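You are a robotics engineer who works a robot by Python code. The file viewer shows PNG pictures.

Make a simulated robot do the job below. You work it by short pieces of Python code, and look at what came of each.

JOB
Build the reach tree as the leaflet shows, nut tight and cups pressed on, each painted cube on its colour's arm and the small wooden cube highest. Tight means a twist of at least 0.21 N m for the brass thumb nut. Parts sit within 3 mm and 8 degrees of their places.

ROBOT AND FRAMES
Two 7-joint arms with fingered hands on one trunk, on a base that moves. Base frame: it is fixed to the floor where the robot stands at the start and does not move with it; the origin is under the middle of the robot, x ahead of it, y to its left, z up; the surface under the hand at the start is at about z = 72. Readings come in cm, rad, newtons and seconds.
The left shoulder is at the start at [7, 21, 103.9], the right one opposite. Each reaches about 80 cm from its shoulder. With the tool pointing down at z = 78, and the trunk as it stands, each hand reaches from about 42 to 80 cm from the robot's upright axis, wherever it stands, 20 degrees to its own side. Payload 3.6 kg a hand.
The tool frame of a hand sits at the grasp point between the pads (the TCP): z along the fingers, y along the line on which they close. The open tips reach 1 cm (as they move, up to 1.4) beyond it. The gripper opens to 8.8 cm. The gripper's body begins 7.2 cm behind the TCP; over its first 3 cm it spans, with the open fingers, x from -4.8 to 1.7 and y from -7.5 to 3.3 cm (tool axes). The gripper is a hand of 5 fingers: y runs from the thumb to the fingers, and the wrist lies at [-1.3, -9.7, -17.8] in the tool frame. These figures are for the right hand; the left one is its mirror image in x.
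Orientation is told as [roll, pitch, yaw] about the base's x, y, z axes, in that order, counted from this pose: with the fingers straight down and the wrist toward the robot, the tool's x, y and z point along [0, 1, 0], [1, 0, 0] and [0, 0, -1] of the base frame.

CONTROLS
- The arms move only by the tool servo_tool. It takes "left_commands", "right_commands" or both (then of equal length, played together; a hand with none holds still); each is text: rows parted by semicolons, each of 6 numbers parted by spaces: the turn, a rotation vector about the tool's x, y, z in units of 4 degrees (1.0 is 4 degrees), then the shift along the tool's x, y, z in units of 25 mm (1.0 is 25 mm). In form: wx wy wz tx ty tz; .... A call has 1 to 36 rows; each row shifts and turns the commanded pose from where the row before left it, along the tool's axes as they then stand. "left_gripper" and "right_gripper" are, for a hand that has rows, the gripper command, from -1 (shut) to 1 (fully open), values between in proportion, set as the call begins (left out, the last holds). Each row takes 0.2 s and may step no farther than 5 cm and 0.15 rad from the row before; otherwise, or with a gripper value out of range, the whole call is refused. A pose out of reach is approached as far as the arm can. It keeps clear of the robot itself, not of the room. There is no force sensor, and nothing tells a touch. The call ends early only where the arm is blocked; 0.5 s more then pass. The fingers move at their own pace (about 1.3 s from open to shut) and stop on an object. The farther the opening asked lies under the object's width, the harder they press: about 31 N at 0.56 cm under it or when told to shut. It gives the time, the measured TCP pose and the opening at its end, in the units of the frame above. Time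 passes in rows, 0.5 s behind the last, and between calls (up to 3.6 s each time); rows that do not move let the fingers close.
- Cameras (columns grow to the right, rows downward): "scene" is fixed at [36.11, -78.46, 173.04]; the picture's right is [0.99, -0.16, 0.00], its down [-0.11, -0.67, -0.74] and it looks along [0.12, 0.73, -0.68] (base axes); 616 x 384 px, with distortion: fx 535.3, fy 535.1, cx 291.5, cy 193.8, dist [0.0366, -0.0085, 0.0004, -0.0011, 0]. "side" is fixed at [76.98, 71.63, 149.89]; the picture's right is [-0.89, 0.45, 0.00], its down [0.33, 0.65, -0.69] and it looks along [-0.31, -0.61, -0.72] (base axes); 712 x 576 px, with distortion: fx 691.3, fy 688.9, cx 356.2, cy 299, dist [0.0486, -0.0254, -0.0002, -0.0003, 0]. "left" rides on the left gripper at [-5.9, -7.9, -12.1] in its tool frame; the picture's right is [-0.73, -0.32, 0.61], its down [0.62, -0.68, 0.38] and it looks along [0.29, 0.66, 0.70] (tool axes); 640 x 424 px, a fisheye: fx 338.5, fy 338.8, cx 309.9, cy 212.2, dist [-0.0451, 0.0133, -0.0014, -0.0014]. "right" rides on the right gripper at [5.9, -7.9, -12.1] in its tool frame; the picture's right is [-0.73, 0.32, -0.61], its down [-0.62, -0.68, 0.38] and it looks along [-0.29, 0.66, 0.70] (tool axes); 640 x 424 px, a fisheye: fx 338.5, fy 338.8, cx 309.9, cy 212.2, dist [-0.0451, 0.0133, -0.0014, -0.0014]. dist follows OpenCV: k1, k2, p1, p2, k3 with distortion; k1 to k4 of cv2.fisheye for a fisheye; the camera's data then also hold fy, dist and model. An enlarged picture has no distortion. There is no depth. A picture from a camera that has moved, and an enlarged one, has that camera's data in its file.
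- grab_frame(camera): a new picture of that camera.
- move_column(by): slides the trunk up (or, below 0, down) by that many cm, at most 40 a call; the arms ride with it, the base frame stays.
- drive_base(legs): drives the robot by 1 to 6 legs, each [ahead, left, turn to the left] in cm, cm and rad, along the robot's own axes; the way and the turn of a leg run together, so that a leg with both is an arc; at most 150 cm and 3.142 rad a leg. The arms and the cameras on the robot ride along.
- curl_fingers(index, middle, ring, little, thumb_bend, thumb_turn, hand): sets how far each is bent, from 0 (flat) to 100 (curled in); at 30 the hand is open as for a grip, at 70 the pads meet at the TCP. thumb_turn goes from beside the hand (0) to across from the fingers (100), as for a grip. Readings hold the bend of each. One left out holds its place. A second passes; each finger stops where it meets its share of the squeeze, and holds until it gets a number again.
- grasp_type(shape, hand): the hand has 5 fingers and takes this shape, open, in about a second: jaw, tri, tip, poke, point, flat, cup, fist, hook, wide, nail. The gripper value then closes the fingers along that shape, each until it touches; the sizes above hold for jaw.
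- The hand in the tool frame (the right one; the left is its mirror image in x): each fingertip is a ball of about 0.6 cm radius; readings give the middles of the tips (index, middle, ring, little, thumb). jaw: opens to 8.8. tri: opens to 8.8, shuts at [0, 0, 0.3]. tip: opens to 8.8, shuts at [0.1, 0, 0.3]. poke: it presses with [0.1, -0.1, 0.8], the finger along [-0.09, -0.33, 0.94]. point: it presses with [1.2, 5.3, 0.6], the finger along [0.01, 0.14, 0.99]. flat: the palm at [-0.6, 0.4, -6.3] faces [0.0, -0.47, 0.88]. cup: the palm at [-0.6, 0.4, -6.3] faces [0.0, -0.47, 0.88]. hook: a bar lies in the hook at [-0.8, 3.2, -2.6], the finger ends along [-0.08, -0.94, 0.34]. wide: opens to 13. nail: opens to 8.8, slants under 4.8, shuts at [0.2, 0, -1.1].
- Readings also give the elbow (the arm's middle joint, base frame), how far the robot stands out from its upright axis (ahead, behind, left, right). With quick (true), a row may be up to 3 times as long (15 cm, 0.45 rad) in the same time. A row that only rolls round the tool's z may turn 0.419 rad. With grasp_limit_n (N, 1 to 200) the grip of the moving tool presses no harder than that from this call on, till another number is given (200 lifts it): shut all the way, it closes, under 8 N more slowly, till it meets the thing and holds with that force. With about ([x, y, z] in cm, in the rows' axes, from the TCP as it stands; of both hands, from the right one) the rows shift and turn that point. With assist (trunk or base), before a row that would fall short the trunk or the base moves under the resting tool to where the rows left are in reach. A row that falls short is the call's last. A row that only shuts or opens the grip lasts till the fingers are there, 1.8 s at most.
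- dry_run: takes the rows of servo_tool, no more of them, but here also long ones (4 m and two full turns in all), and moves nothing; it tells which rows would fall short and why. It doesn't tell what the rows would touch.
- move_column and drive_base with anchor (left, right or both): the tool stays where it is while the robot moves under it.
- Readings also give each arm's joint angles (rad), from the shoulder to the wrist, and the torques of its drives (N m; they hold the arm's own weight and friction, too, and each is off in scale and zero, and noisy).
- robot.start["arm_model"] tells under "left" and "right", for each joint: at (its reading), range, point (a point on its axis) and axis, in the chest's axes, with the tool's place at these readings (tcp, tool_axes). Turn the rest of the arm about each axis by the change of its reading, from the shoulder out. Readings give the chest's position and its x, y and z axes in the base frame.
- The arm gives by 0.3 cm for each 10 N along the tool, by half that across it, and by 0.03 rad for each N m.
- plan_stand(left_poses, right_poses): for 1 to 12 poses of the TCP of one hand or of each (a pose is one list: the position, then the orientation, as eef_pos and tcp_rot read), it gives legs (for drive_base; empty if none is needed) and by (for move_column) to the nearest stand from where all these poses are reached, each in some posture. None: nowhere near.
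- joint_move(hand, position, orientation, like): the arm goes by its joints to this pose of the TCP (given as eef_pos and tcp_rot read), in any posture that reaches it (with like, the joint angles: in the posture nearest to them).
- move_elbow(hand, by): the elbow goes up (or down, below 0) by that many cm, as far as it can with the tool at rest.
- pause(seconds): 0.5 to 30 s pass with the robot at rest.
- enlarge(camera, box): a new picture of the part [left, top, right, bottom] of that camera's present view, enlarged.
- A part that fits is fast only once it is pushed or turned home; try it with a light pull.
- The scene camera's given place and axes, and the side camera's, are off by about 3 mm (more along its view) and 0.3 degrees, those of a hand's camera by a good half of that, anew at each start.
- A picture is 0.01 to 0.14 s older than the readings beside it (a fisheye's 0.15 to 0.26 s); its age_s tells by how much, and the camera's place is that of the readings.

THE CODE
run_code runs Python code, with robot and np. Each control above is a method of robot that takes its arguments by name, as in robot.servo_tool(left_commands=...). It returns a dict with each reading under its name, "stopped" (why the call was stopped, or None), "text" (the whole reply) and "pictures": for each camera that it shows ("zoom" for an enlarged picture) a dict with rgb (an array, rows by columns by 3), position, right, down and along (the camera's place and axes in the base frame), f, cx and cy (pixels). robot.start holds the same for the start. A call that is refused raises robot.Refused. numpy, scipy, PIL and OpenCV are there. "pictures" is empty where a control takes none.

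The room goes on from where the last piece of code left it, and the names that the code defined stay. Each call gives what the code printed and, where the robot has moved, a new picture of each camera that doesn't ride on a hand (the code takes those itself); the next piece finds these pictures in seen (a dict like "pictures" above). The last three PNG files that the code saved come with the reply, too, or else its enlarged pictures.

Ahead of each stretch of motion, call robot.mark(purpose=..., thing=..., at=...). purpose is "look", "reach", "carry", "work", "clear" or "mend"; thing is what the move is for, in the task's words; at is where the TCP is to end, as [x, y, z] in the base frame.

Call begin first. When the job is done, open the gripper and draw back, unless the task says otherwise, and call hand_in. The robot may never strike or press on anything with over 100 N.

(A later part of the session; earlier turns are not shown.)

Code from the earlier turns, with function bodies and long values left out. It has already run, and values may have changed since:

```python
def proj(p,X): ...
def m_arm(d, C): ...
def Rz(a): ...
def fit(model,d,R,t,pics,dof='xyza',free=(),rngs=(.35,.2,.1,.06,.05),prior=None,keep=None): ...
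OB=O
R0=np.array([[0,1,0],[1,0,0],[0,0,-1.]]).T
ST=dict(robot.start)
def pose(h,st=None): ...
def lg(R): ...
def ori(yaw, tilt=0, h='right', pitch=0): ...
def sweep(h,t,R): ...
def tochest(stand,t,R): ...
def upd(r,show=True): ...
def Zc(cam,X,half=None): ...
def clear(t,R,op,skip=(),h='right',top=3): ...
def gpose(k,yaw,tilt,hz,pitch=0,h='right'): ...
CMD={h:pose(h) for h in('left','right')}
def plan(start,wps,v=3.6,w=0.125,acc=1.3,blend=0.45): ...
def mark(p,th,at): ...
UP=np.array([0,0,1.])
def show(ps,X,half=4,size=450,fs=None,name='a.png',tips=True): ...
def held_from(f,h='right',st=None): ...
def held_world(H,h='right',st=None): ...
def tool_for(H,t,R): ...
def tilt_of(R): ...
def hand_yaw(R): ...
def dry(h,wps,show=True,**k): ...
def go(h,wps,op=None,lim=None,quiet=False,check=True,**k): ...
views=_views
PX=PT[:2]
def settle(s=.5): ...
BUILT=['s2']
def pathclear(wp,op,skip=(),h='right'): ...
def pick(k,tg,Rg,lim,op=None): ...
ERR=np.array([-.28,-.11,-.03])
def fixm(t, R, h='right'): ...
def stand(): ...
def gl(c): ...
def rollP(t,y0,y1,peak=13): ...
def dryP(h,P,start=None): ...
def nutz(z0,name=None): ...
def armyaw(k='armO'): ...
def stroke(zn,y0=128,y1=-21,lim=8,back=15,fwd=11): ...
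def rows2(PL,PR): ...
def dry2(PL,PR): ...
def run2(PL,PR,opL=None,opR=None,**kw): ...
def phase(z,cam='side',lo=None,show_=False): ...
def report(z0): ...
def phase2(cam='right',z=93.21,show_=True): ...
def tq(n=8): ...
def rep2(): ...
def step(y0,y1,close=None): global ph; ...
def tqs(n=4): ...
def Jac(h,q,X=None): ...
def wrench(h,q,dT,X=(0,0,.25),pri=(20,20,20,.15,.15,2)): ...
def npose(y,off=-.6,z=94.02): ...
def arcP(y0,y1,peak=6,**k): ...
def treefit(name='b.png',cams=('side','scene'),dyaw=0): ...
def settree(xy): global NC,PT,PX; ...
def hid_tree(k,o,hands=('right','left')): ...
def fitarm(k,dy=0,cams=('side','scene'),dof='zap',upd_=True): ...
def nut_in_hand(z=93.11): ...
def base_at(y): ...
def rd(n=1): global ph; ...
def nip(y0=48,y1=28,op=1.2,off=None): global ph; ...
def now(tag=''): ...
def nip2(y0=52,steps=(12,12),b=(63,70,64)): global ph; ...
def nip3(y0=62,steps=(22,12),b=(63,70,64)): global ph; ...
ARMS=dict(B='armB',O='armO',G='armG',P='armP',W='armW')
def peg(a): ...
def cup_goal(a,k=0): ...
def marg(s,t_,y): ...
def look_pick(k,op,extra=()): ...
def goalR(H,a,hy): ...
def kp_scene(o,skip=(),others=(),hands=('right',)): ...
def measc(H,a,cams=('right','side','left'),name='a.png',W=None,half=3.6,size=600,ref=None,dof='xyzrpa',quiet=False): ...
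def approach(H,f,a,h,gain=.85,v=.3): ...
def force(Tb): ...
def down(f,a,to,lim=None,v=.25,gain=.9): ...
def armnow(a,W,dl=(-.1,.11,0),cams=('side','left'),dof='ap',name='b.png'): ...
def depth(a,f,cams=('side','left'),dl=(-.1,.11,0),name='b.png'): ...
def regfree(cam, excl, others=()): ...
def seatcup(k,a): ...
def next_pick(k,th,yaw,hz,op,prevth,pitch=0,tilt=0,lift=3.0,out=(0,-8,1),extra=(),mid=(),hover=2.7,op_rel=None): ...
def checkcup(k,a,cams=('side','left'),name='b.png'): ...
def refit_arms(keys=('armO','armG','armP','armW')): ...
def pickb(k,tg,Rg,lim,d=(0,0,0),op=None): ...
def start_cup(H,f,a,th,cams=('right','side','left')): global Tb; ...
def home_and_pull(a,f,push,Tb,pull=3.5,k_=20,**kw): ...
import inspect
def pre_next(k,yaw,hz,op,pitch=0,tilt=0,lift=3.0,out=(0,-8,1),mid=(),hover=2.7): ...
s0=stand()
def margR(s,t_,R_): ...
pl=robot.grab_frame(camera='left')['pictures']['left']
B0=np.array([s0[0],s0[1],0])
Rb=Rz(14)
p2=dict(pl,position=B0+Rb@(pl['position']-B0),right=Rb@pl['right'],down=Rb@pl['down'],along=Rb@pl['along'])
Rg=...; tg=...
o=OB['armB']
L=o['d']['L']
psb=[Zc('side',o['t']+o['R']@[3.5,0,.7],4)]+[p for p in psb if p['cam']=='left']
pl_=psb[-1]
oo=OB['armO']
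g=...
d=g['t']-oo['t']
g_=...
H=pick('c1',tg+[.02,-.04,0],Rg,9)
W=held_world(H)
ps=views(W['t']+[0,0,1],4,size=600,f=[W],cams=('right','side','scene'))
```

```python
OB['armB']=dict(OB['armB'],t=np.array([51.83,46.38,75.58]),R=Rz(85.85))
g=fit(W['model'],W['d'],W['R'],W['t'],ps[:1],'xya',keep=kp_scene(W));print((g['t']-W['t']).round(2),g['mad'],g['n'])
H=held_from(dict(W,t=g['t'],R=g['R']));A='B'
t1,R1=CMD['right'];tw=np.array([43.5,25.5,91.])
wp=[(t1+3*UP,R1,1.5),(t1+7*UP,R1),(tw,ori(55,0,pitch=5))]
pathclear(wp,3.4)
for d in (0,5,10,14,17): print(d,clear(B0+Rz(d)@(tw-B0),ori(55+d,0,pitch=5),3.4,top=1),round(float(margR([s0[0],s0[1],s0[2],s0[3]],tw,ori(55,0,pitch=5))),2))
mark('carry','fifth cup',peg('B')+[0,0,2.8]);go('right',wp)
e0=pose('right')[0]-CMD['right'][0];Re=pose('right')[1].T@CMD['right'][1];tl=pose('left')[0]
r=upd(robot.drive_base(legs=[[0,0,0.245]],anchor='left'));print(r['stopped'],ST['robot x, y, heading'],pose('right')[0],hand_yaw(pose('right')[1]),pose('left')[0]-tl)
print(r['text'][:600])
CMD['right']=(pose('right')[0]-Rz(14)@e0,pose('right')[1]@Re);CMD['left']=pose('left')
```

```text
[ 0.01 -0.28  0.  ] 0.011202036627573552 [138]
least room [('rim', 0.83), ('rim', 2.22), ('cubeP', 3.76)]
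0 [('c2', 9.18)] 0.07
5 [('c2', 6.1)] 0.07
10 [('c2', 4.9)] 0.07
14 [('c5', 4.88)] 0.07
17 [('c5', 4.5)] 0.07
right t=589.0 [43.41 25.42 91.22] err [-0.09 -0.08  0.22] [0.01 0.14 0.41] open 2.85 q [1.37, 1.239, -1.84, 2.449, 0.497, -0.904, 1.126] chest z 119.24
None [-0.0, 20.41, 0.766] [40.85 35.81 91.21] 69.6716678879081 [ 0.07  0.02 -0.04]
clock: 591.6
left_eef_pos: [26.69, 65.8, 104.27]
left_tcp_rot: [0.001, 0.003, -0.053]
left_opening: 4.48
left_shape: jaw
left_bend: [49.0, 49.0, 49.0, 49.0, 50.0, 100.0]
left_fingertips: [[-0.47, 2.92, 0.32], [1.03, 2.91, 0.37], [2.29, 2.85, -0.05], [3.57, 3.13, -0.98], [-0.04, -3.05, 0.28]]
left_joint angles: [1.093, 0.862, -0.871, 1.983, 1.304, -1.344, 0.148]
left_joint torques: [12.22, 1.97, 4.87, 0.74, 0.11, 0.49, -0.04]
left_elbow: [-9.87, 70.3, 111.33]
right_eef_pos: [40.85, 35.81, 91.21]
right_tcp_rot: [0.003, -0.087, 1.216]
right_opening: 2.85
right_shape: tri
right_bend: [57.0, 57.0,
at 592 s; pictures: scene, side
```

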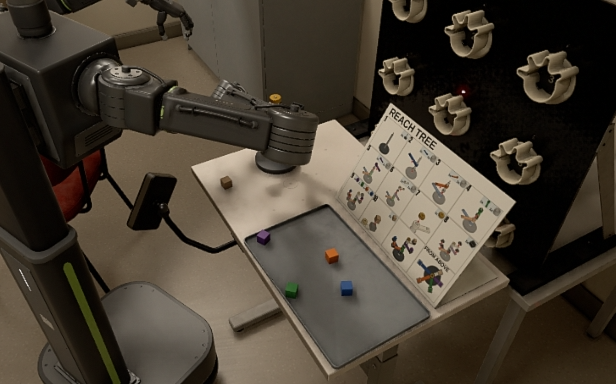

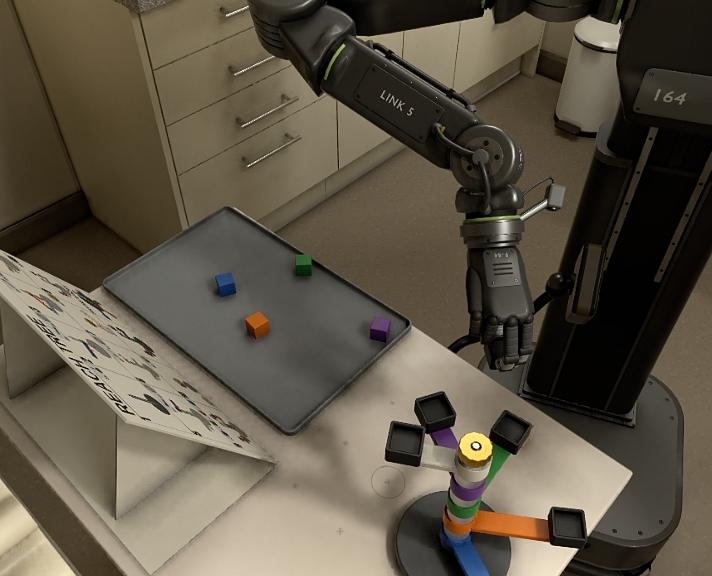

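```python
W=held_world(H);ps=views(W['t']+[0,0,1],4,size=600,f=[W],cams=('right','side','left'))
g=min([fit(W['model'],W['d'],W['R'],W['t']+dz*UP,ps,'xyzrpa',keep=kp_scene(W),rngs=(.4,.3,.2,.12,.08,.05)) for dz in (-.1,.1)],key=lambda f:f['mad']);print((g['t']-W['t']).round(2),np.degrees(lg(g['R']@W['R'].T)).round(1),g['mad'],g['n'])
show(ps,W['t']+[0,0,1],4,600,[g],'a.png')
Hn=held_from(g);Rg_=goalR(Hn,A,-4)
tp,Rp=fixm(*tool_for(Hn,peg(A)+[0,0,1.25],Rg_));print(tp,hand_yaw(Rp),tilt_of(Rp@R0.T))
wp=[(np.array([40.,46,91]),ori(40,0,pitch=5)),(np.array([45.,56,88.5]),ori(12,0,pitch=5)),(tp+[-1,0,5],Rp),(tp+[0,0,2.5],Rp),(tp,Rp,1.3)]
P=plan(CMD['right'],wp)
print(len(P),[ (np.round(t_,0).tolist(),clear(t_+ERR,R_,3.4,top=1)[0]) for t_,R_ in P]);print(dry('right',wp+[(tp-2*UP,Rp)]))
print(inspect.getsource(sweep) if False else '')
s1=stand()
for t_,R_ in P[::3]+[P[-1]]:
    r=sweep('right',*tochest(s1,t_,R_));Q,mg,El,Wr=r;i=np.argsort(-mg[0])[:1]
    C=np.array(ST['chest position']);Rc=np.array(ST['chest axes']).T
    ok=mg[0]>0
    Ew=El[ok]@Rc.T+C;Ww=(np.atleast_2d(Wr)[0])@Rc.T+C
    nut=np.r_[PX,94.3];ds=[min(np.linalg.norm(Ww+(e-Ww)*u-nut) for u in np.linspace(0,1,30)) for e in Ew]
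    print(np.round(t_),np.round(Ww),np.round(Ew[[0,-1]]).tolist(),np.round([ds[0],ds[len(ds)//2],ds[-1]],1))
```

```text
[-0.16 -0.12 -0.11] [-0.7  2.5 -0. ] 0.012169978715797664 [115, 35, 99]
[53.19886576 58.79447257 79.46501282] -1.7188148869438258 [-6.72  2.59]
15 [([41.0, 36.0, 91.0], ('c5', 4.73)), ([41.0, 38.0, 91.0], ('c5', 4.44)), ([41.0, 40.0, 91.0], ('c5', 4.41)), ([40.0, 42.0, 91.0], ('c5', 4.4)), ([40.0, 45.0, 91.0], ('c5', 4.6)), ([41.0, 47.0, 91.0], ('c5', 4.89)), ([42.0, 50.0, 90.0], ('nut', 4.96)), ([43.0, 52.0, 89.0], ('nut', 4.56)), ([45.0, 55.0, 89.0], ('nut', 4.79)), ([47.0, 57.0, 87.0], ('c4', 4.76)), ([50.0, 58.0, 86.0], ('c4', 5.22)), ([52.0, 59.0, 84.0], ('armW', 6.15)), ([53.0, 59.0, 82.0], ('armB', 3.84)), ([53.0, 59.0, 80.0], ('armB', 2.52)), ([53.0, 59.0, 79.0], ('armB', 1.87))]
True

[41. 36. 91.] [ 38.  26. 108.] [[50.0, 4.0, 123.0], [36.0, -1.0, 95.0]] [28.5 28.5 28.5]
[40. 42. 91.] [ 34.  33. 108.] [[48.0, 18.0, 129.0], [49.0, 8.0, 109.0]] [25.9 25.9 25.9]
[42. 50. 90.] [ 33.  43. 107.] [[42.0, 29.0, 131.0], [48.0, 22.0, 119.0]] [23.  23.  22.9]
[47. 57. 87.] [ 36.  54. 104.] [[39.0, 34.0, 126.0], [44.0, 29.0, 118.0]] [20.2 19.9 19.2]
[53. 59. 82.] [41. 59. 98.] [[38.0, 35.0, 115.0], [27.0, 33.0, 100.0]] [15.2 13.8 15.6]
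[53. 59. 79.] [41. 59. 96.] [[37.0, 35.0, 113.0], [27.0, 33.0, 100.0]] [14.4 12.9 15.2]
at 592 s; pictures: scene, side, a.png
```

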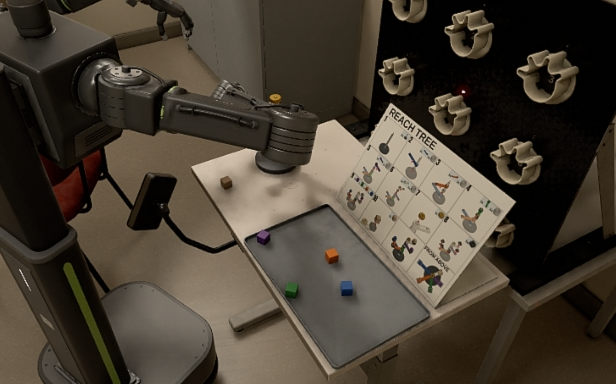

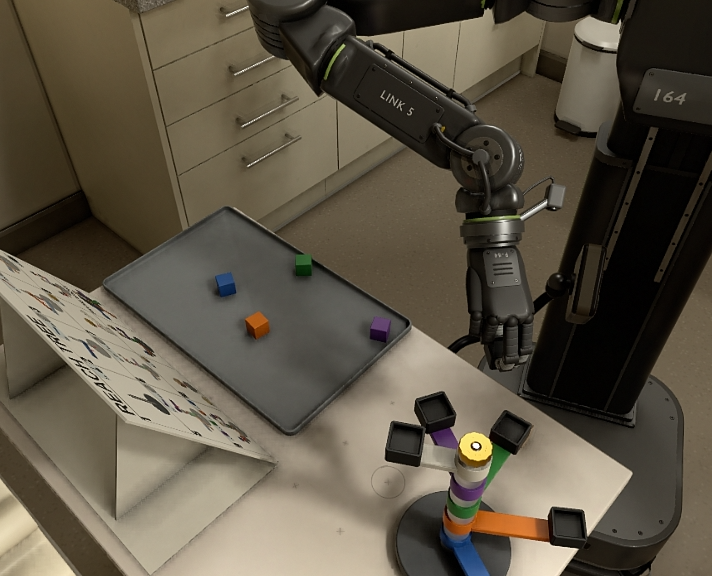

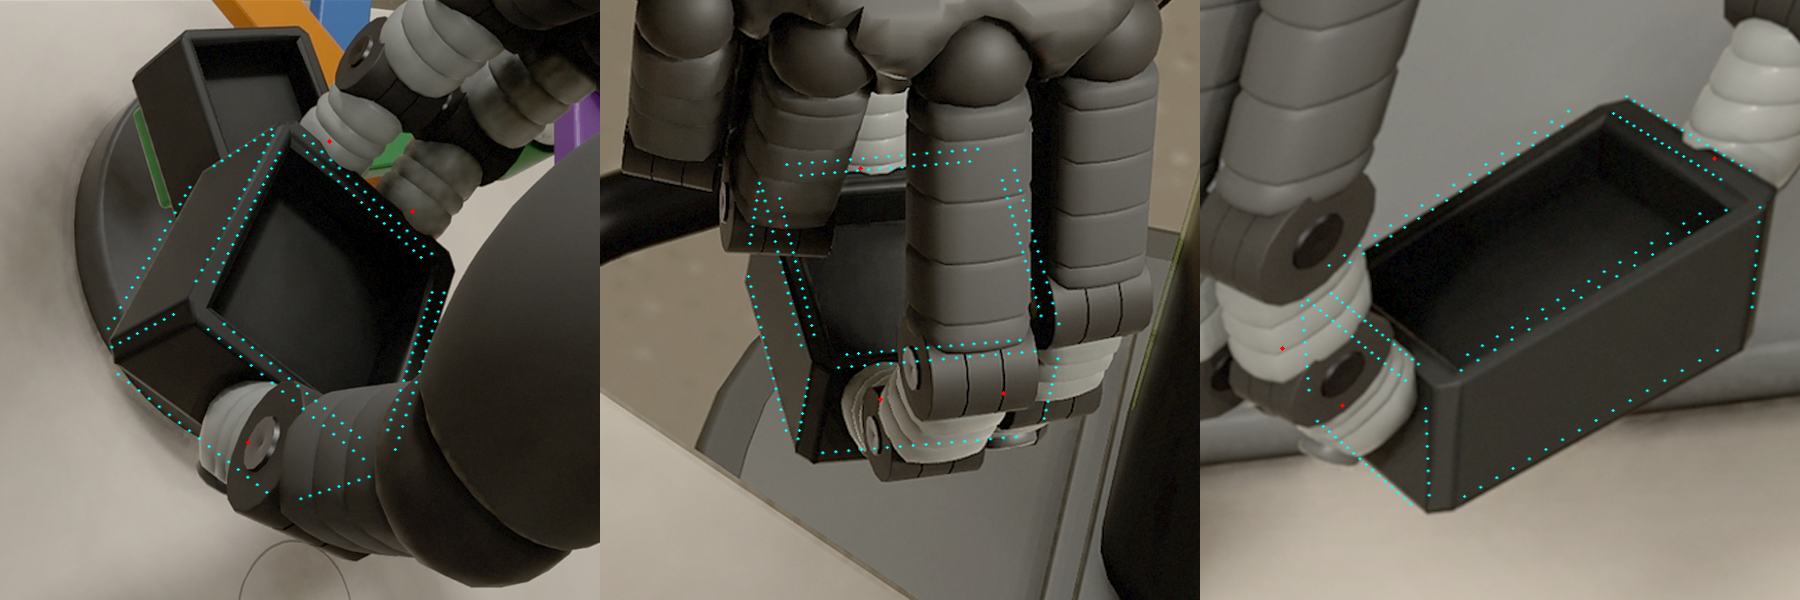

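```python
g=fit(W['model'],W['d'],W['R'],W['t'],ps[:1],'xyzrpa',keep=kp_scene(W),rngs=(.3,.2,.12,.08,.05));print((g['t']-W['t']).round(2),np.degrees(lg(g['R']@W['R'].T)).round(1),g['mad'],g['n'])
if g['mad']<.01 and np.linalg.norm(g['t']-W['t'])<.3: H=held_from(g)
Rg_=goalR(H,A,-4)
tp,Rp=fixm(*tool_for(H,peg(A)+[0,0,1.3],Rg_));print(tp,hand_yaw(Rp),tilt_of(Rp@R0.T))
wp=[(np.array([40.,46,91]),ori(40,0,pitch=5)),(np.array([45.,56,88.5]),ori(12,0,pitch=5)),(tp+[-1,0,5],Rp),(tp+[0,0,2.5],Rp),(tp,Rp,1.3)]
pathclear(wp,3.4);assert dry('right',wp+[(tp-2*UP,Rp)])
mark('carry','fifth cup',tp+ERR);go('right',wp);settle();print(ST['right_elbow']);H,f,ps=measc(H,A,cams=('right','left'),size=800)
```

```text
[ 0.12  0.14 -0.34] [0.5 0.2 1.4] 0.009844742280012492 [130]
[53.08063105 58.84100737 79.38914475] -1.9765516531510368 [-5.28  0.44]
least room [('armB', 1.8), ('armB', 2.47), ('armB', 3.8)]
right t=596.1 [52.84 58.75 79.6 ] err [-0.24 -0.09  0.21] [-0.25  0.2   0.35] open 2.85 q [1.361, -0.003, -2.145, 0.841, 1.009, -1.206, 2.005] chest z 119.51
[39.35, 32.63, 111.66]
reg right [-0.01 -0.06] 0.015 [46, 142]; reg left [-0.02 -0.01] 0.011 [67, 121];  
off peg [0.104 0.05 ] above bar 1.37 tilt [-1.66 -0.44] yaw err 1.9 mad 0.007 [135, 65] | moved in hand [ 0.07  0.05 -0.18] [ 0.6 -1.7  2. ]
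at 597 s; pictures: scene, side, a.png
```

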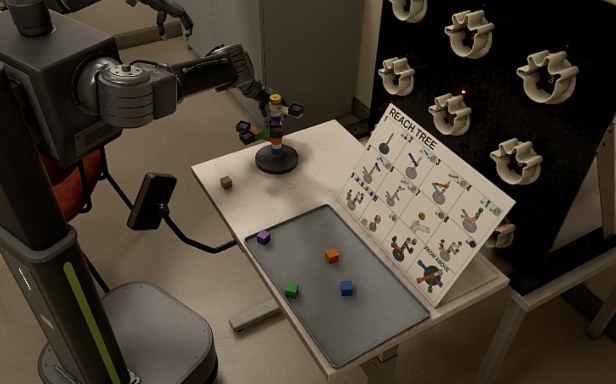

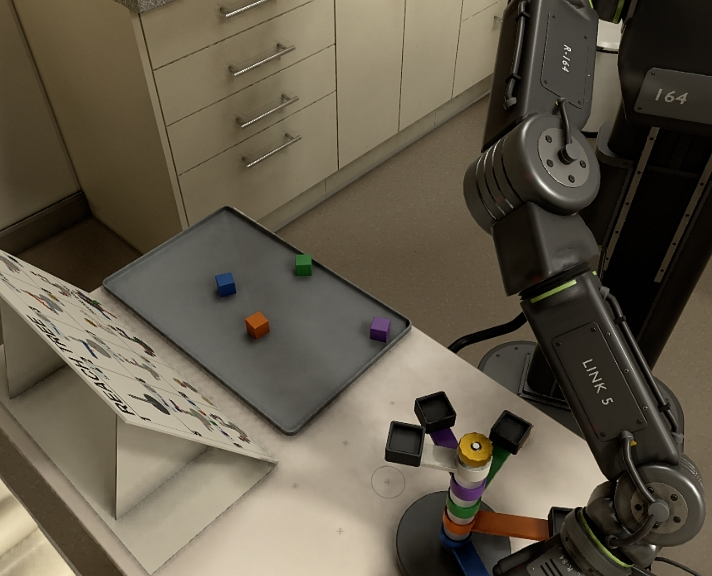

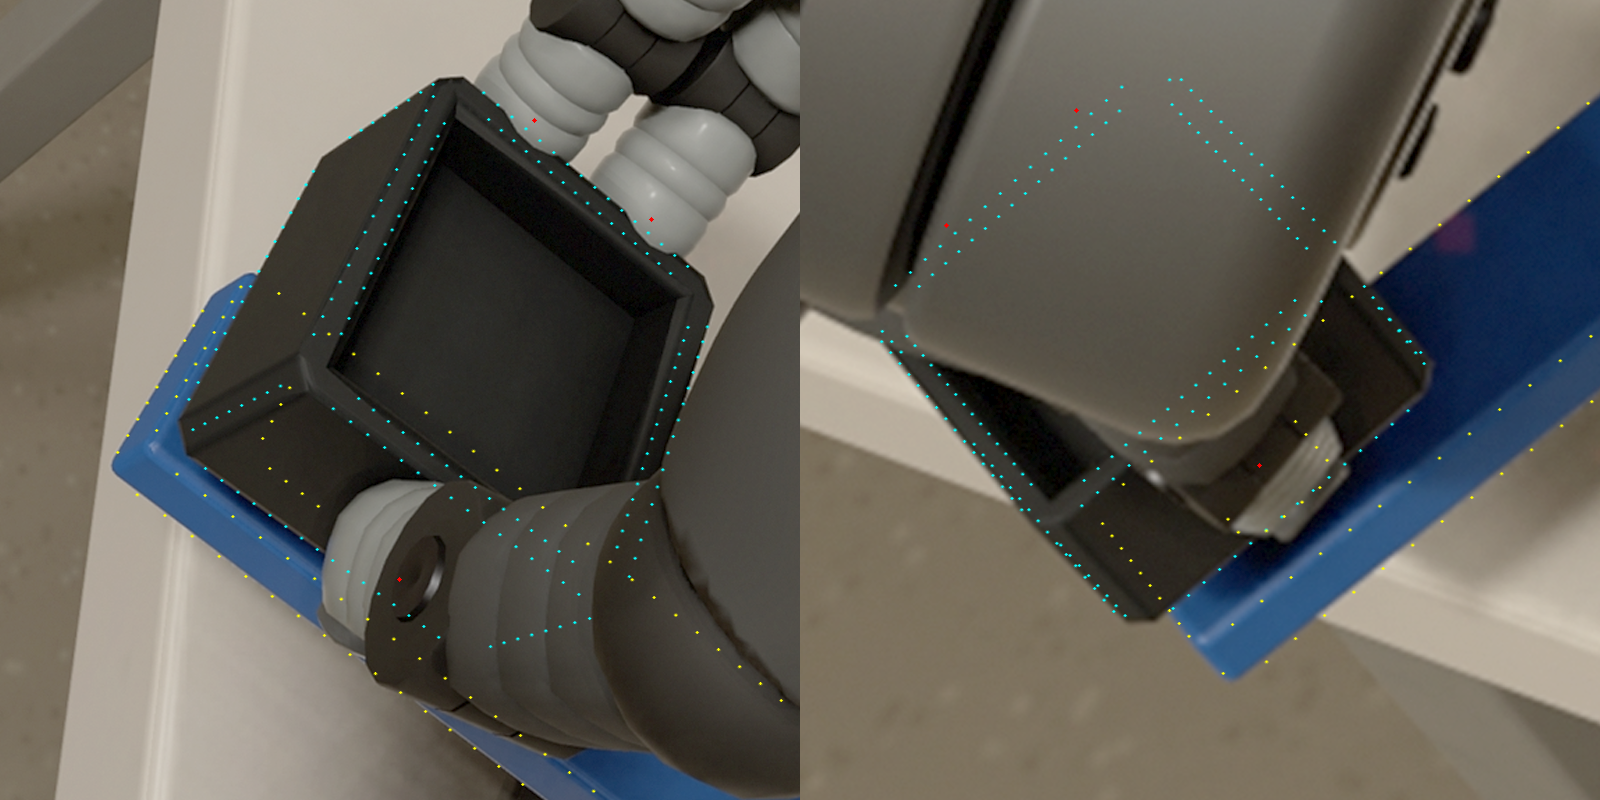

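```python
approach(H,f,A,.95,gain=.75);H,f,ps=measc(H,A,cams=('right','left'),size=800);Tb=np.array(ST['right_joint torques'])
print(pose('right')[0]-f['t'],ST['right_joint angles'])
```

```text
reg right [-0.14 -0.07] 0.014 [21, 95]; reg left [-0.02 -0.01] 0.013 [65, 115];  
off peg [-0.255  0.268] above bar 1.14 tilt [ 3.73 -0.77] yaw err 1.7 mad 0.01 [120, 64] | moved in hand [-0.28  0.16  0.37] [0.6 4.  2. ]
[ 0.32055574 -0.30541401  1.48782258] [1.337, -0.028, -2.122, 0.766, 1.038, -1.21, 1.972]
at 599 s; pictures: scene, side, a.png
```

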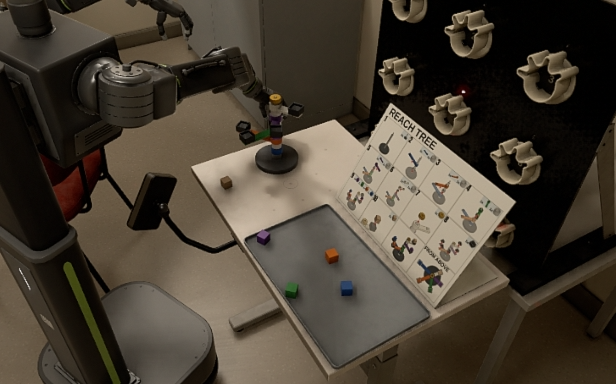

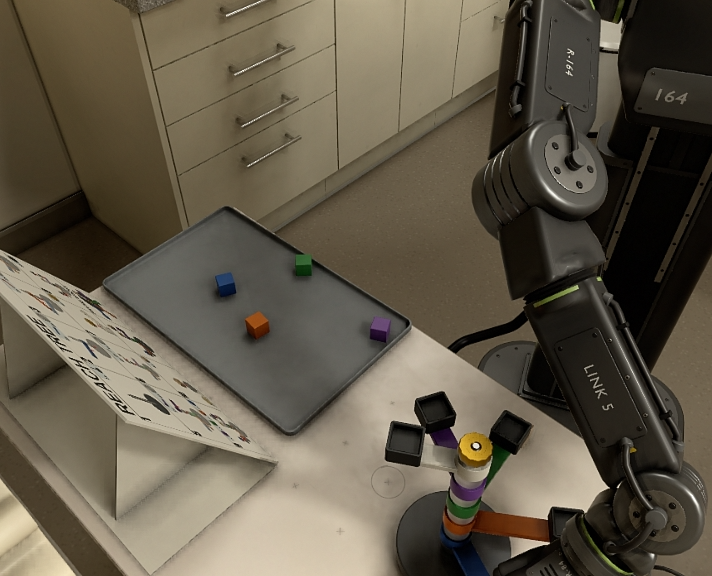

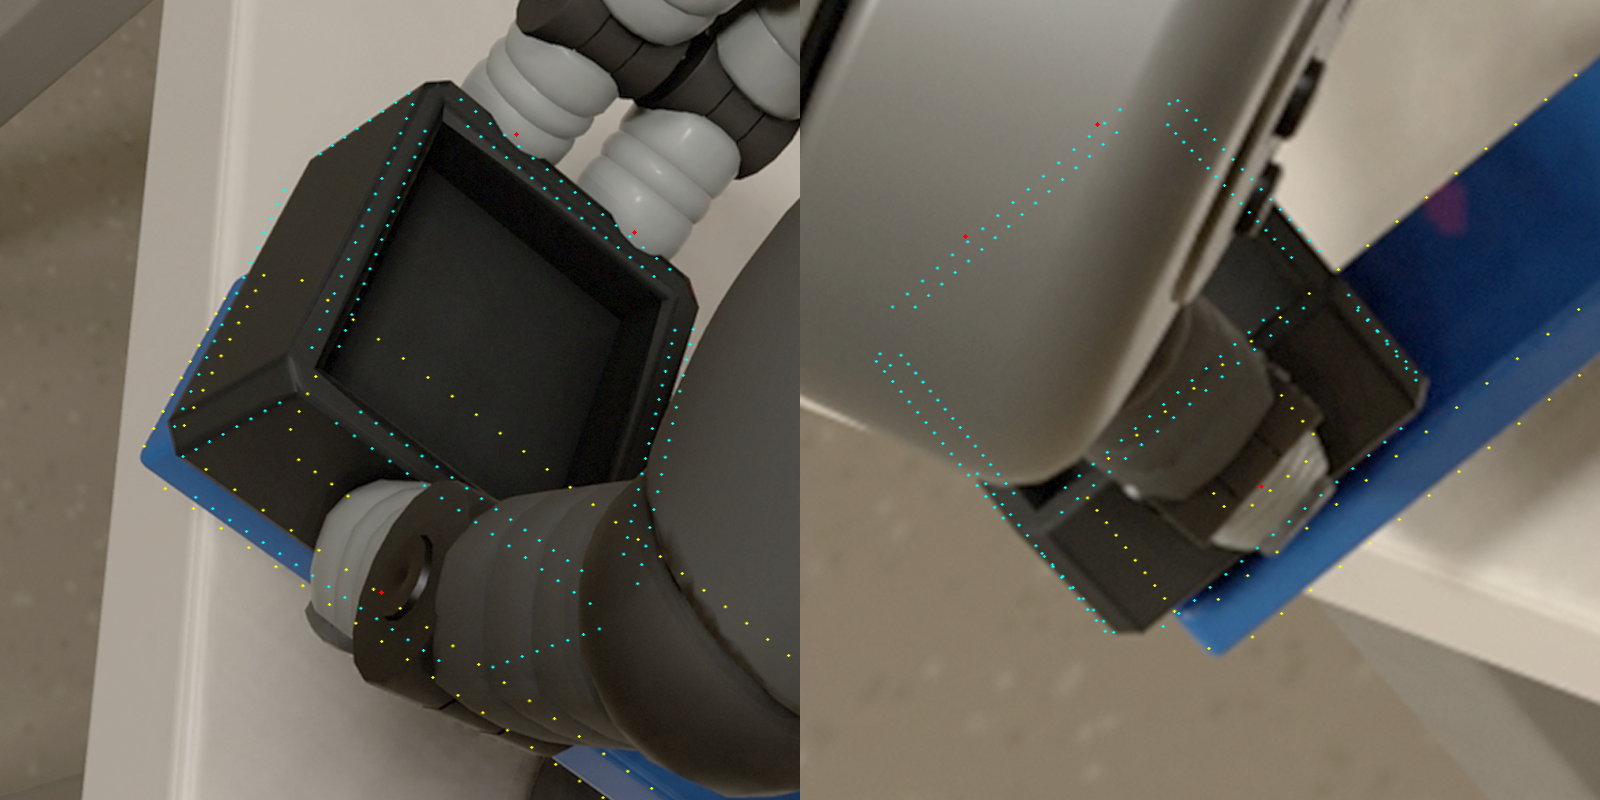

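```python
import itertools
def multi(W,ps,dof='xyzrpa',keep=None,dzs=(-.3,-.15,0,.15,.3),along=None,rngs=(.25,.15,.1,.06,.05),top=6):
    out=[]
    for dz in dzs:
        for dx,dy in ((0,0),(.1,0),(-.1,0),(0,.1),(0,-.1)):
            t0=W['t']+(along if along is not None else UP)*dz+[dx,dy,0]
            g=fit(W['model'],W['d'],W['R'],t0,ps,dof,rngs=rngs,keep=keep);out.append(g)
    out.sort(key=lambda g:g['mad']/sum(g['n']))
    return out
X=peg(A)+[0,0,1.4];pr=views(X,3.6,('right',),name=None)
W=dict(f,t=peg(A)+[0,0,.85],R=goalR(H,A,-4))
v=pr[0]['position']-W['t'];v/=v[2]
out=multi(W,pr,keep=kp_scene(W),along=v)
for g in out[:8]: print((g['t']-peg(A)).round(2),tilt_of(g['R']),round(g['yaw'],1),round(g['mad'],4),g['n'],(pose('right')[0]-g['t']).round(2))
show(pr,X,3.2,1000,[out[0],OB['armB']],'a.png')
```

```text
[0.07 0.02 0.72] [-1.04 -0.04] -94.3 0.0036 [129] [-0.   -0.05  1.91]
[0.07 0.02 0.72] [-0.99 -0.04] -94.3 0.0039 [129] [-0.   -0.05  1.91]
[0.07 0.02 0.72] [-0.79 -1.13] -92.8 0.0063 [127] [ 0.   -0.06  1.91]
[0.07 0.02 0.72] [-0.78 -1.08] -92.8 0.0067 [128] [-0.   -0.05  1.91]
[0.06 0.04 0.73] [-1.21 -1.97] -93.6 0.0066 [124] [ 0.   -0.07  1.9 ]
[-0.19  0.24  1.24] [-2.71 -3.24] -93.5 0.0063 [116] [ 0.25 -0.28  1.39]
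[-0.18  0.24  1.24] [-2.68 -3.26] -93.5 0.0063 [116] [ 0.25 -0.27  1.39]
[-0.69  0.41  1.55] [ 3.88 -0.61] -95.9 0.0063 [116] [ 0.75 -0.45  1.08]
at 599 s; pictures: a.png
```

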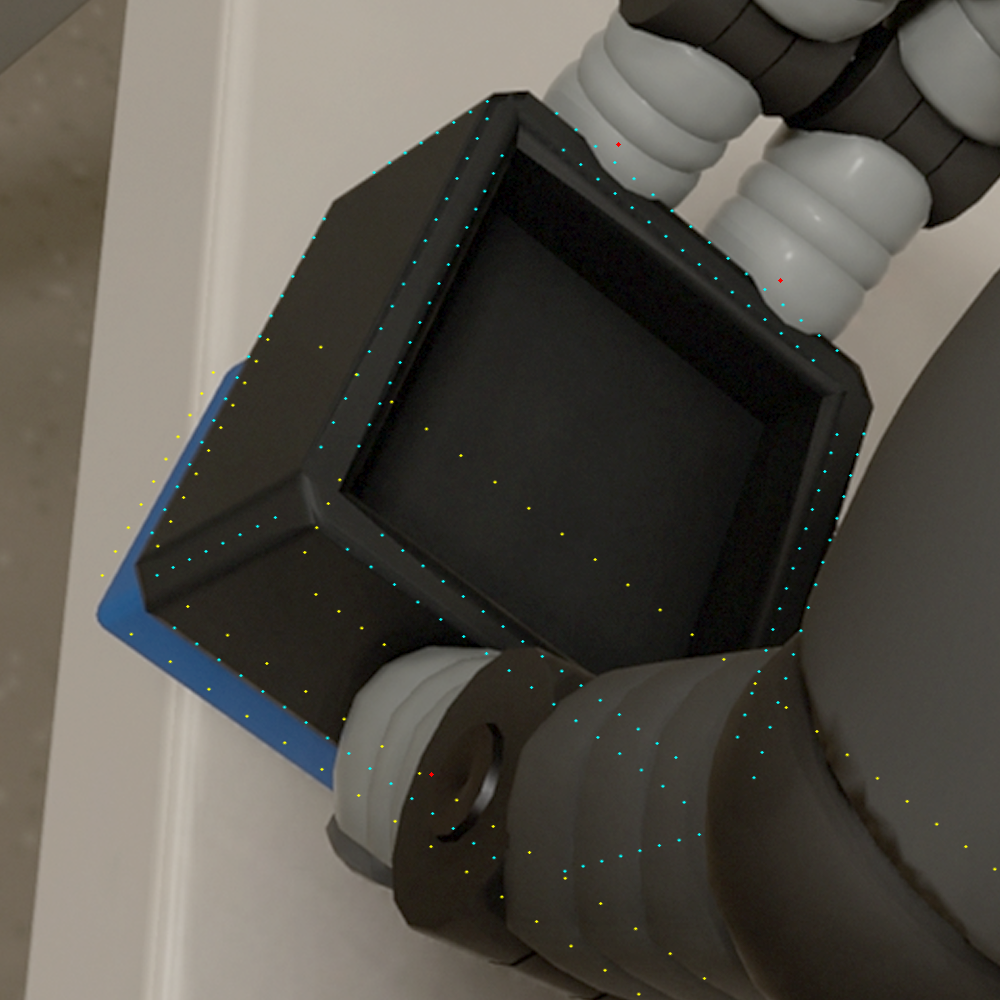

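```python
gc=out[0];H=held_from(gc)
def regtree(cam,keys,W=None,dof='xyz',near=None):
    # offset of the tree as this camera sees it (fit of each part, pooled by a common shift)
    res=[]
    for k in keys:
        o=OB[k]
        if o['model'] is m_arm: L=o['d']['L'];pw=[Zc(cam,o['t']+o['R']@[L*.5,0,.7],L*.5+2.5)]+([Zc(cam,peg(k[-1]),3)] if near==k else [])
        else: pw=[Zc(cam,o['t']+[0,0,1],3.5)]
        best=min([fit(o['model'],o['d'],o['R'],o['t']+dz*UP,pw,dof,rngs=(.3,.2,.1,.06,.05),keep=kp_scene(o,[k],[W] if W else [])) for dz in ((-.15,0,.15) if 'z' in dof else (0,))],key=lambda g:g['mad']/sum(g['n']))
        print(cam,k,dof,(best['t']-o['t']).round(2),round(best['mad'],4),best['n']);res.append(best['t']-o['t'])
    return res
for cam,keys in (('right',['armB']),('left',['armB','armO','c4','c5'])):
    for dof in ('xy','xyz'): regtree(cam,keys,gc,dof,near='armB')
pl=views(X,3.6,('left',),name=None);vl=pl[0]['position']-gc['t'];vl/=vl[2];print(v,vl)
o2=multi(gc,pl,dof='xy',keep=kp_scene(gc),dzs=(0,))
for g in o2[:3]: print((g['t']-peg(A)).round(2),round(g['mad'],4),g['n'])
show(pl,X,3.2,900,[o2[0],OB['armB']],'a.png')
pw=Zc('right',peg(A)+[0,-5,0],10);show([pw],peg(A)+[0,-5,0],10,900,[OB['armB'],OB['armO']],'b.png')
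```

```text
right armB xy [-0.14 -0.07  0.  ] 0.0125 [93, 15]
right armB xyz [-0.07 -0.12 -0.15] 0.0091 [118, 13]
left armB xy [-0.04 -0.02  0.  ] 0.0123 [124, 59]
left armO xy [ 0.01 -0.04  0.  ] 0.008 [134]
left c4 xy [-0.05  0.    0.  ] 0.015 [171]
left c5 xy [-0.07 -0.05  0.  ] 0.0108 [169]
left armB xyz [ 0.91 -0.47 -1.1 ] 0.009 [114, 62]
left armO xyz [-0.39  0.1   0.64] 0.0064 [124]
left c4 xyz [ 0.08 -0.04 -0.18] 0.0112 [168]
left c5 xyz [ 0.18 -0.22 -0.31] 0.0123 [176]
[-0.62028983  0.50859395  1.        ] [-0.87623776  0.04121184  1.        ]
[0.23 0.19 0.72] 0.0137 [64]
[0.22 0.07 0.72] 0.014 [59]
[0.23 0.19 0.72] 0.0148 [62]
at 599 s; pictures: a.png, b.png
```

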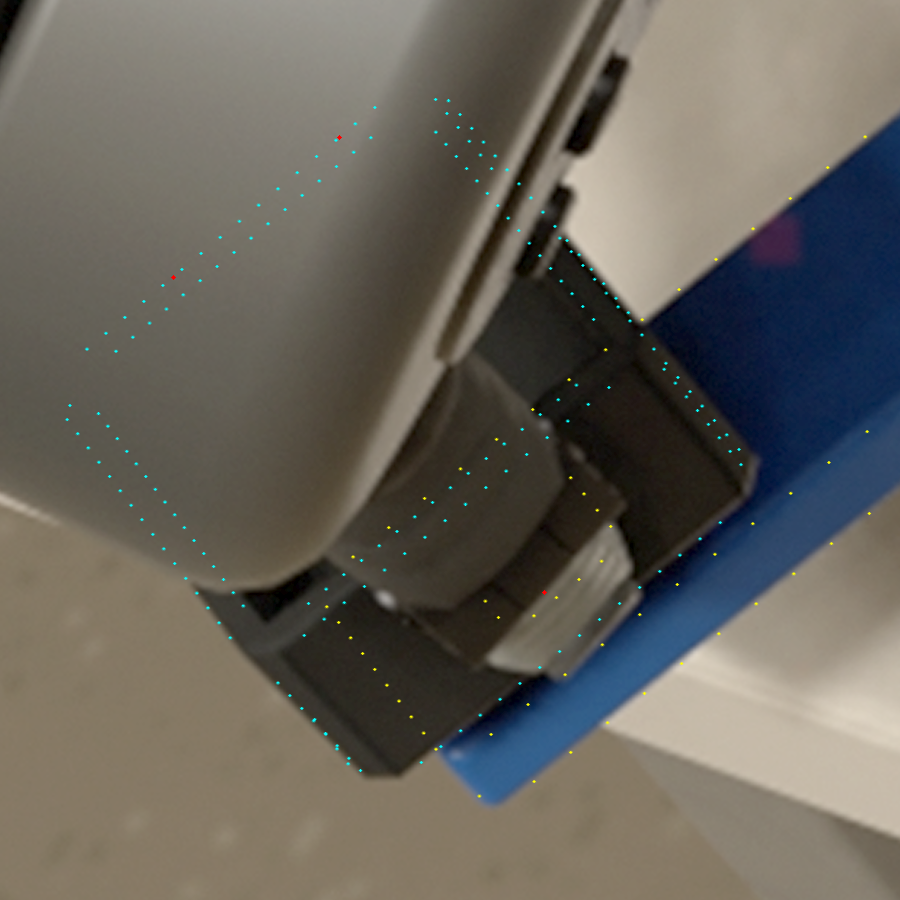

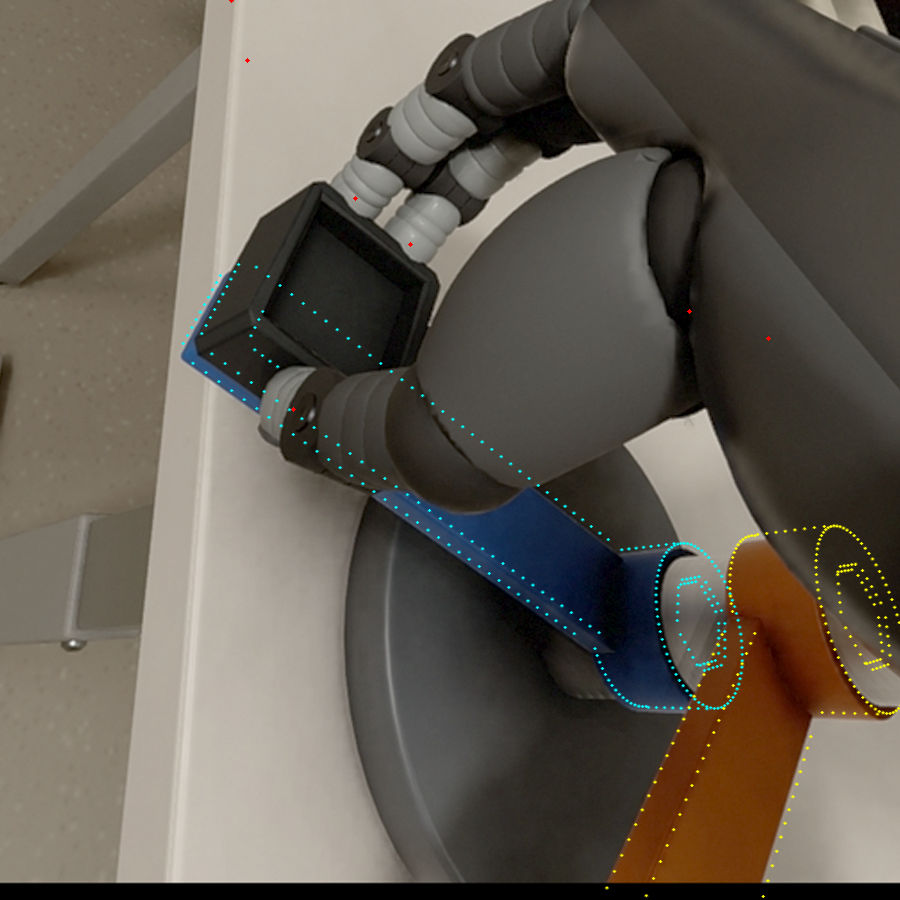

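```python
mark('work','press the cup onto the blue arm',peg(A)+[0,0,1.9])
t1,R1=CMD['right'];t1=t1-np.r_[.11,.12,0]
go('right',[(t1-.05*UP,R1,.12),(t1-.78*UP,R1,.25)],lim=14,quiet=True);force(Tb);settle();force(Tb)
def measB(H,name='a.png',dzs=(-.15,0,.15),X=None,a='B',model_dof='xyzrpa'):
    W=held_world(H);X=W['t']+[0,0,.7];pr=views(X,3.6,('right',),name=None);v=pr[0]['position']-W['t'];v/=v[2]
    out=multi(W,pr,model_dof,keep=kp_scene(W),along=v,dzs=dzs);g=out[0]
    print('right cam: part-peg',(g['t']-peg(a)).round(2),tilt_of(g['R']),round(g['yaw'],1),round(g['mad'],4),g['n'],'moved in hand',(g['t']-W['t']).round(2))
    regtree('right',[ARMS[a]],g,'xyz')
    pl=views(X,3.6,('left',),name=None);o2=multi(g,pl,dof='xy',keep=kp_scene(g),dzs=(0,))[0]
    print('left cam at that height:',(o2['t']-peg(a)).round(2),round(o2['mad'],4),o2['n'])
    show(pr+pl,X,3.2,850,[g,OB[ARMS[a]]],name);return held_from(g),g
H,f=measB(H);print(pose('right')[0],CMD['right'][0])
```

```text
force on the cup [ 0.2 -1.1  0.9] op 2.29
force on the cup [ 0.  -1.   0.2] op 2.29
right cam: part-peg [ 0.12 -0.19 -0.01] [-0.55  0.51] -94.6 0.004 [112] moved in hand [-0.02  0.01 -0.01]
right armB xyz [-0.01 -0.16 -0.13] 0.0094 [114]
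left cam at that height: [ 0.08  0.03 -0.01] 0.0049 [49]
[52.87 58.6  78.29] [52.94161693 58.69643993 78.18911807]
at 601 s; pictures: scene, side, a.png
```

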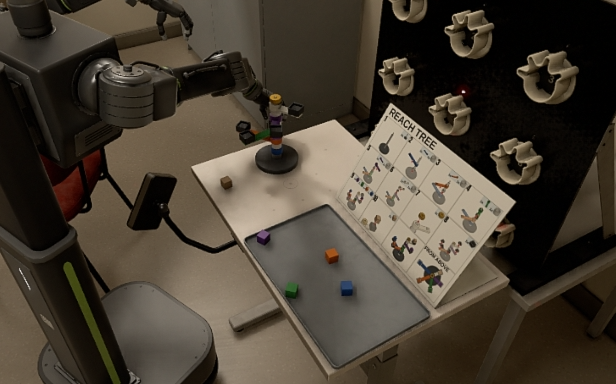

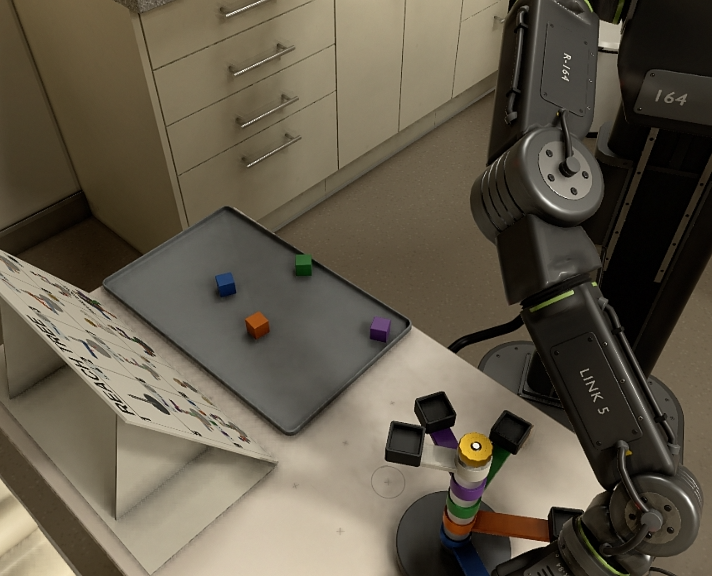

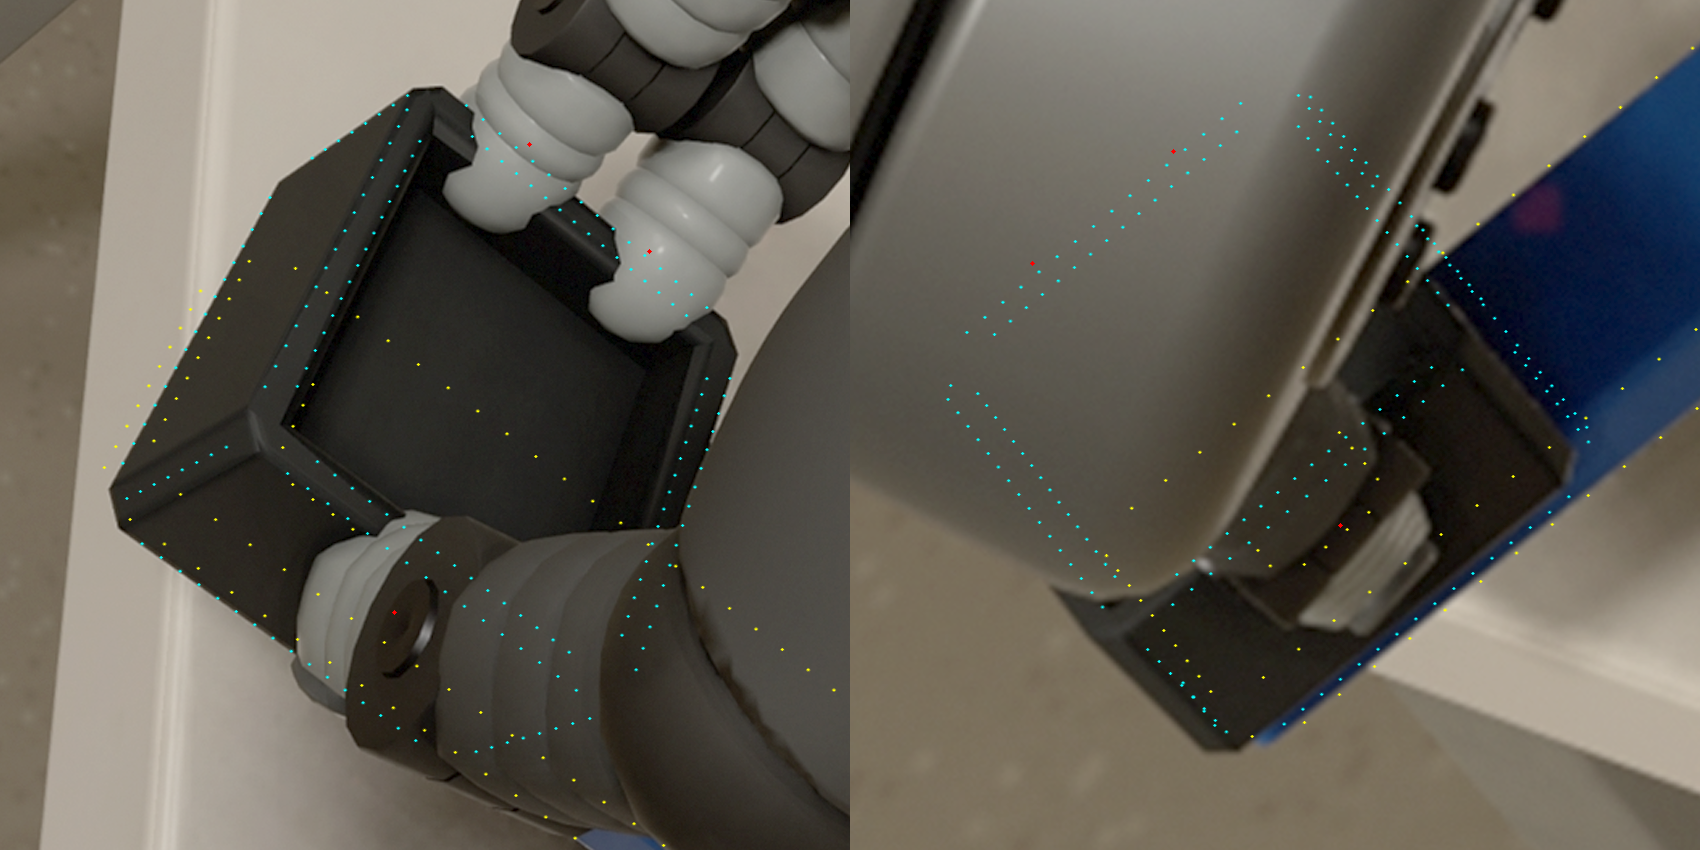

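```python
print(ST['right_fingertips'],ST['right_bend'])
t1,R1=CMD['right'];go('right',[(t1-.7*UP,R1,.25)],lim=11,quiet=True);w_=force(Tb);print(ST['right_fingertips'],pose('right')[0]-CMD['right'][0])
if w_[2]>-9:
    t1,R1=CMD['right'];go('right',[(t1-min(.45,(12+w_[2])/18)*UP,R1,.25)],quiet=True);w_=force(Tb);print(ST['right_fingertips'],pose('right')[0]-CMD['right'][0])
ps=views(peg(A)+[0,0,.7],3.6,('right','left'),size=800,f=[cup_goal('B')])
```

```text
[[0.66, 1.89, 0.27], [-0.65, 1.8, 0.25], [-2.17, -0.39, -5.47], [-3.16, -0.34, -6.05], [0.14, -1.92, 0.24]] [59.0, 60.0, 100.0, 100.0, 59.0, 100.0]
force on the cup [-0.8 -0.7 -6.5] op 2.37
[[0.66, 1.89, 0.27], [-0.65, 1.8, 0.25], [-2.17, -0.39, -5.47], [-3.16, -0.34, -6.05], [-0.06, -1.8, 0.21]] [-0.17161693 -0.05643993  0.62088193]
force on the cup [ -1.7   0.2 -12.2] op 2.4
[[0.8, 1.8, 0.35], [-0.65, 1.8, 0.25], [-2.17, -0.39, -5.47], [-3.16, -0.34, -6.05], [-0.06, -1.8, 0.21]] [-0.19161693  0.12356007  0.73643748]
at 602 s; pictures: scene, side, a.png
```

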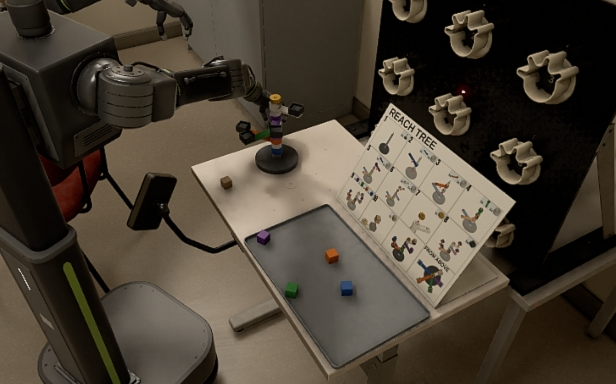

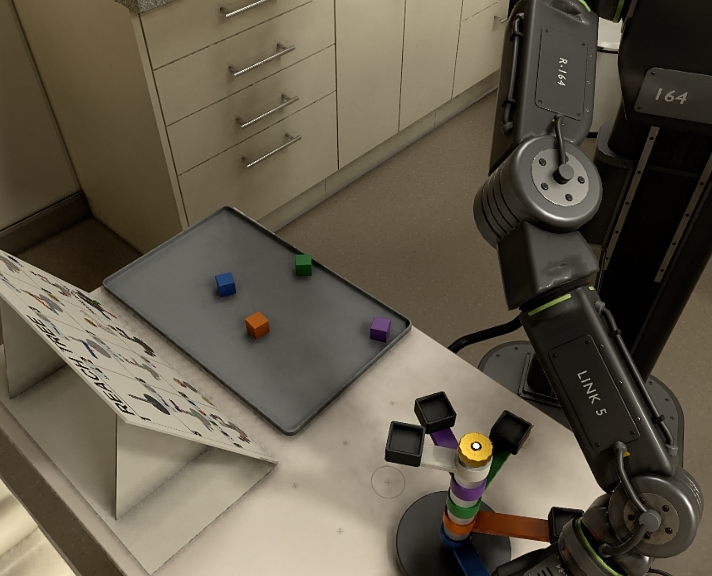

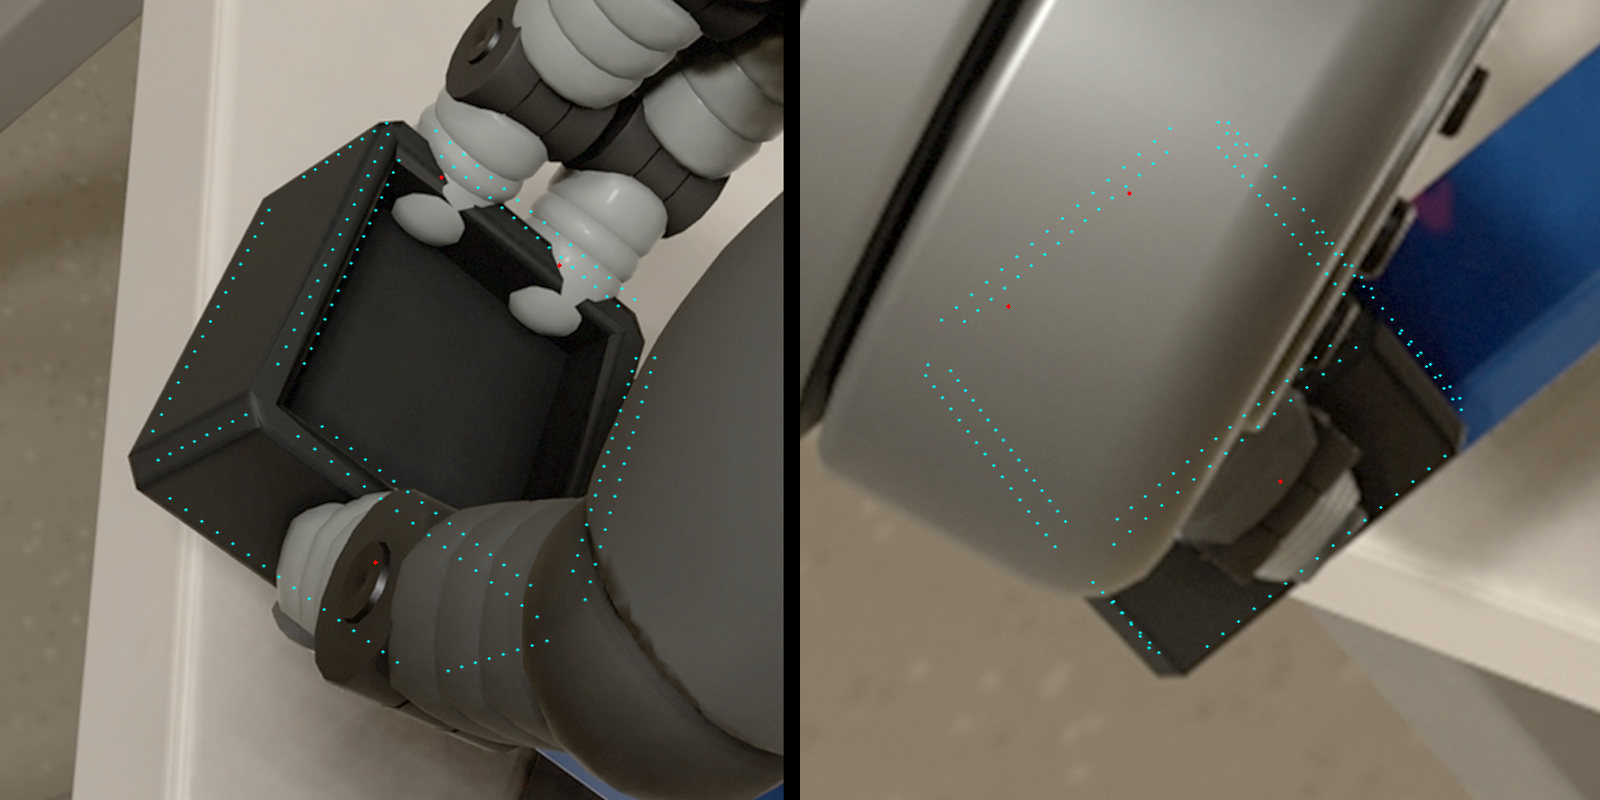

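```python
t1,R1=CMD['right'];mark('work','light pull on the cup',pose('right')[0]+[0,0,.3])
go('right',[(t1+.95*UP,R1,.3)],quiet=True);force(Tb);settle();w_=force(Tb);print(pose('right')[0]-CMD['right'][0],CMD['right'][0])
ps=views(peg(A)+[0,0,.7],3.6,('right','left'),size=800,f=[cup_goal('B')])
```

```text
force on the cup [-2.6 -2.   2. ] op 2.41
force on the cup [-2.7 -1.7  1.9] op 2.4
[-0.15161693 -0.04643993  0.06643748] [52.94161693 58.69643993 78.13356252]
at 604 s; pictures: scene, side, a.png
```

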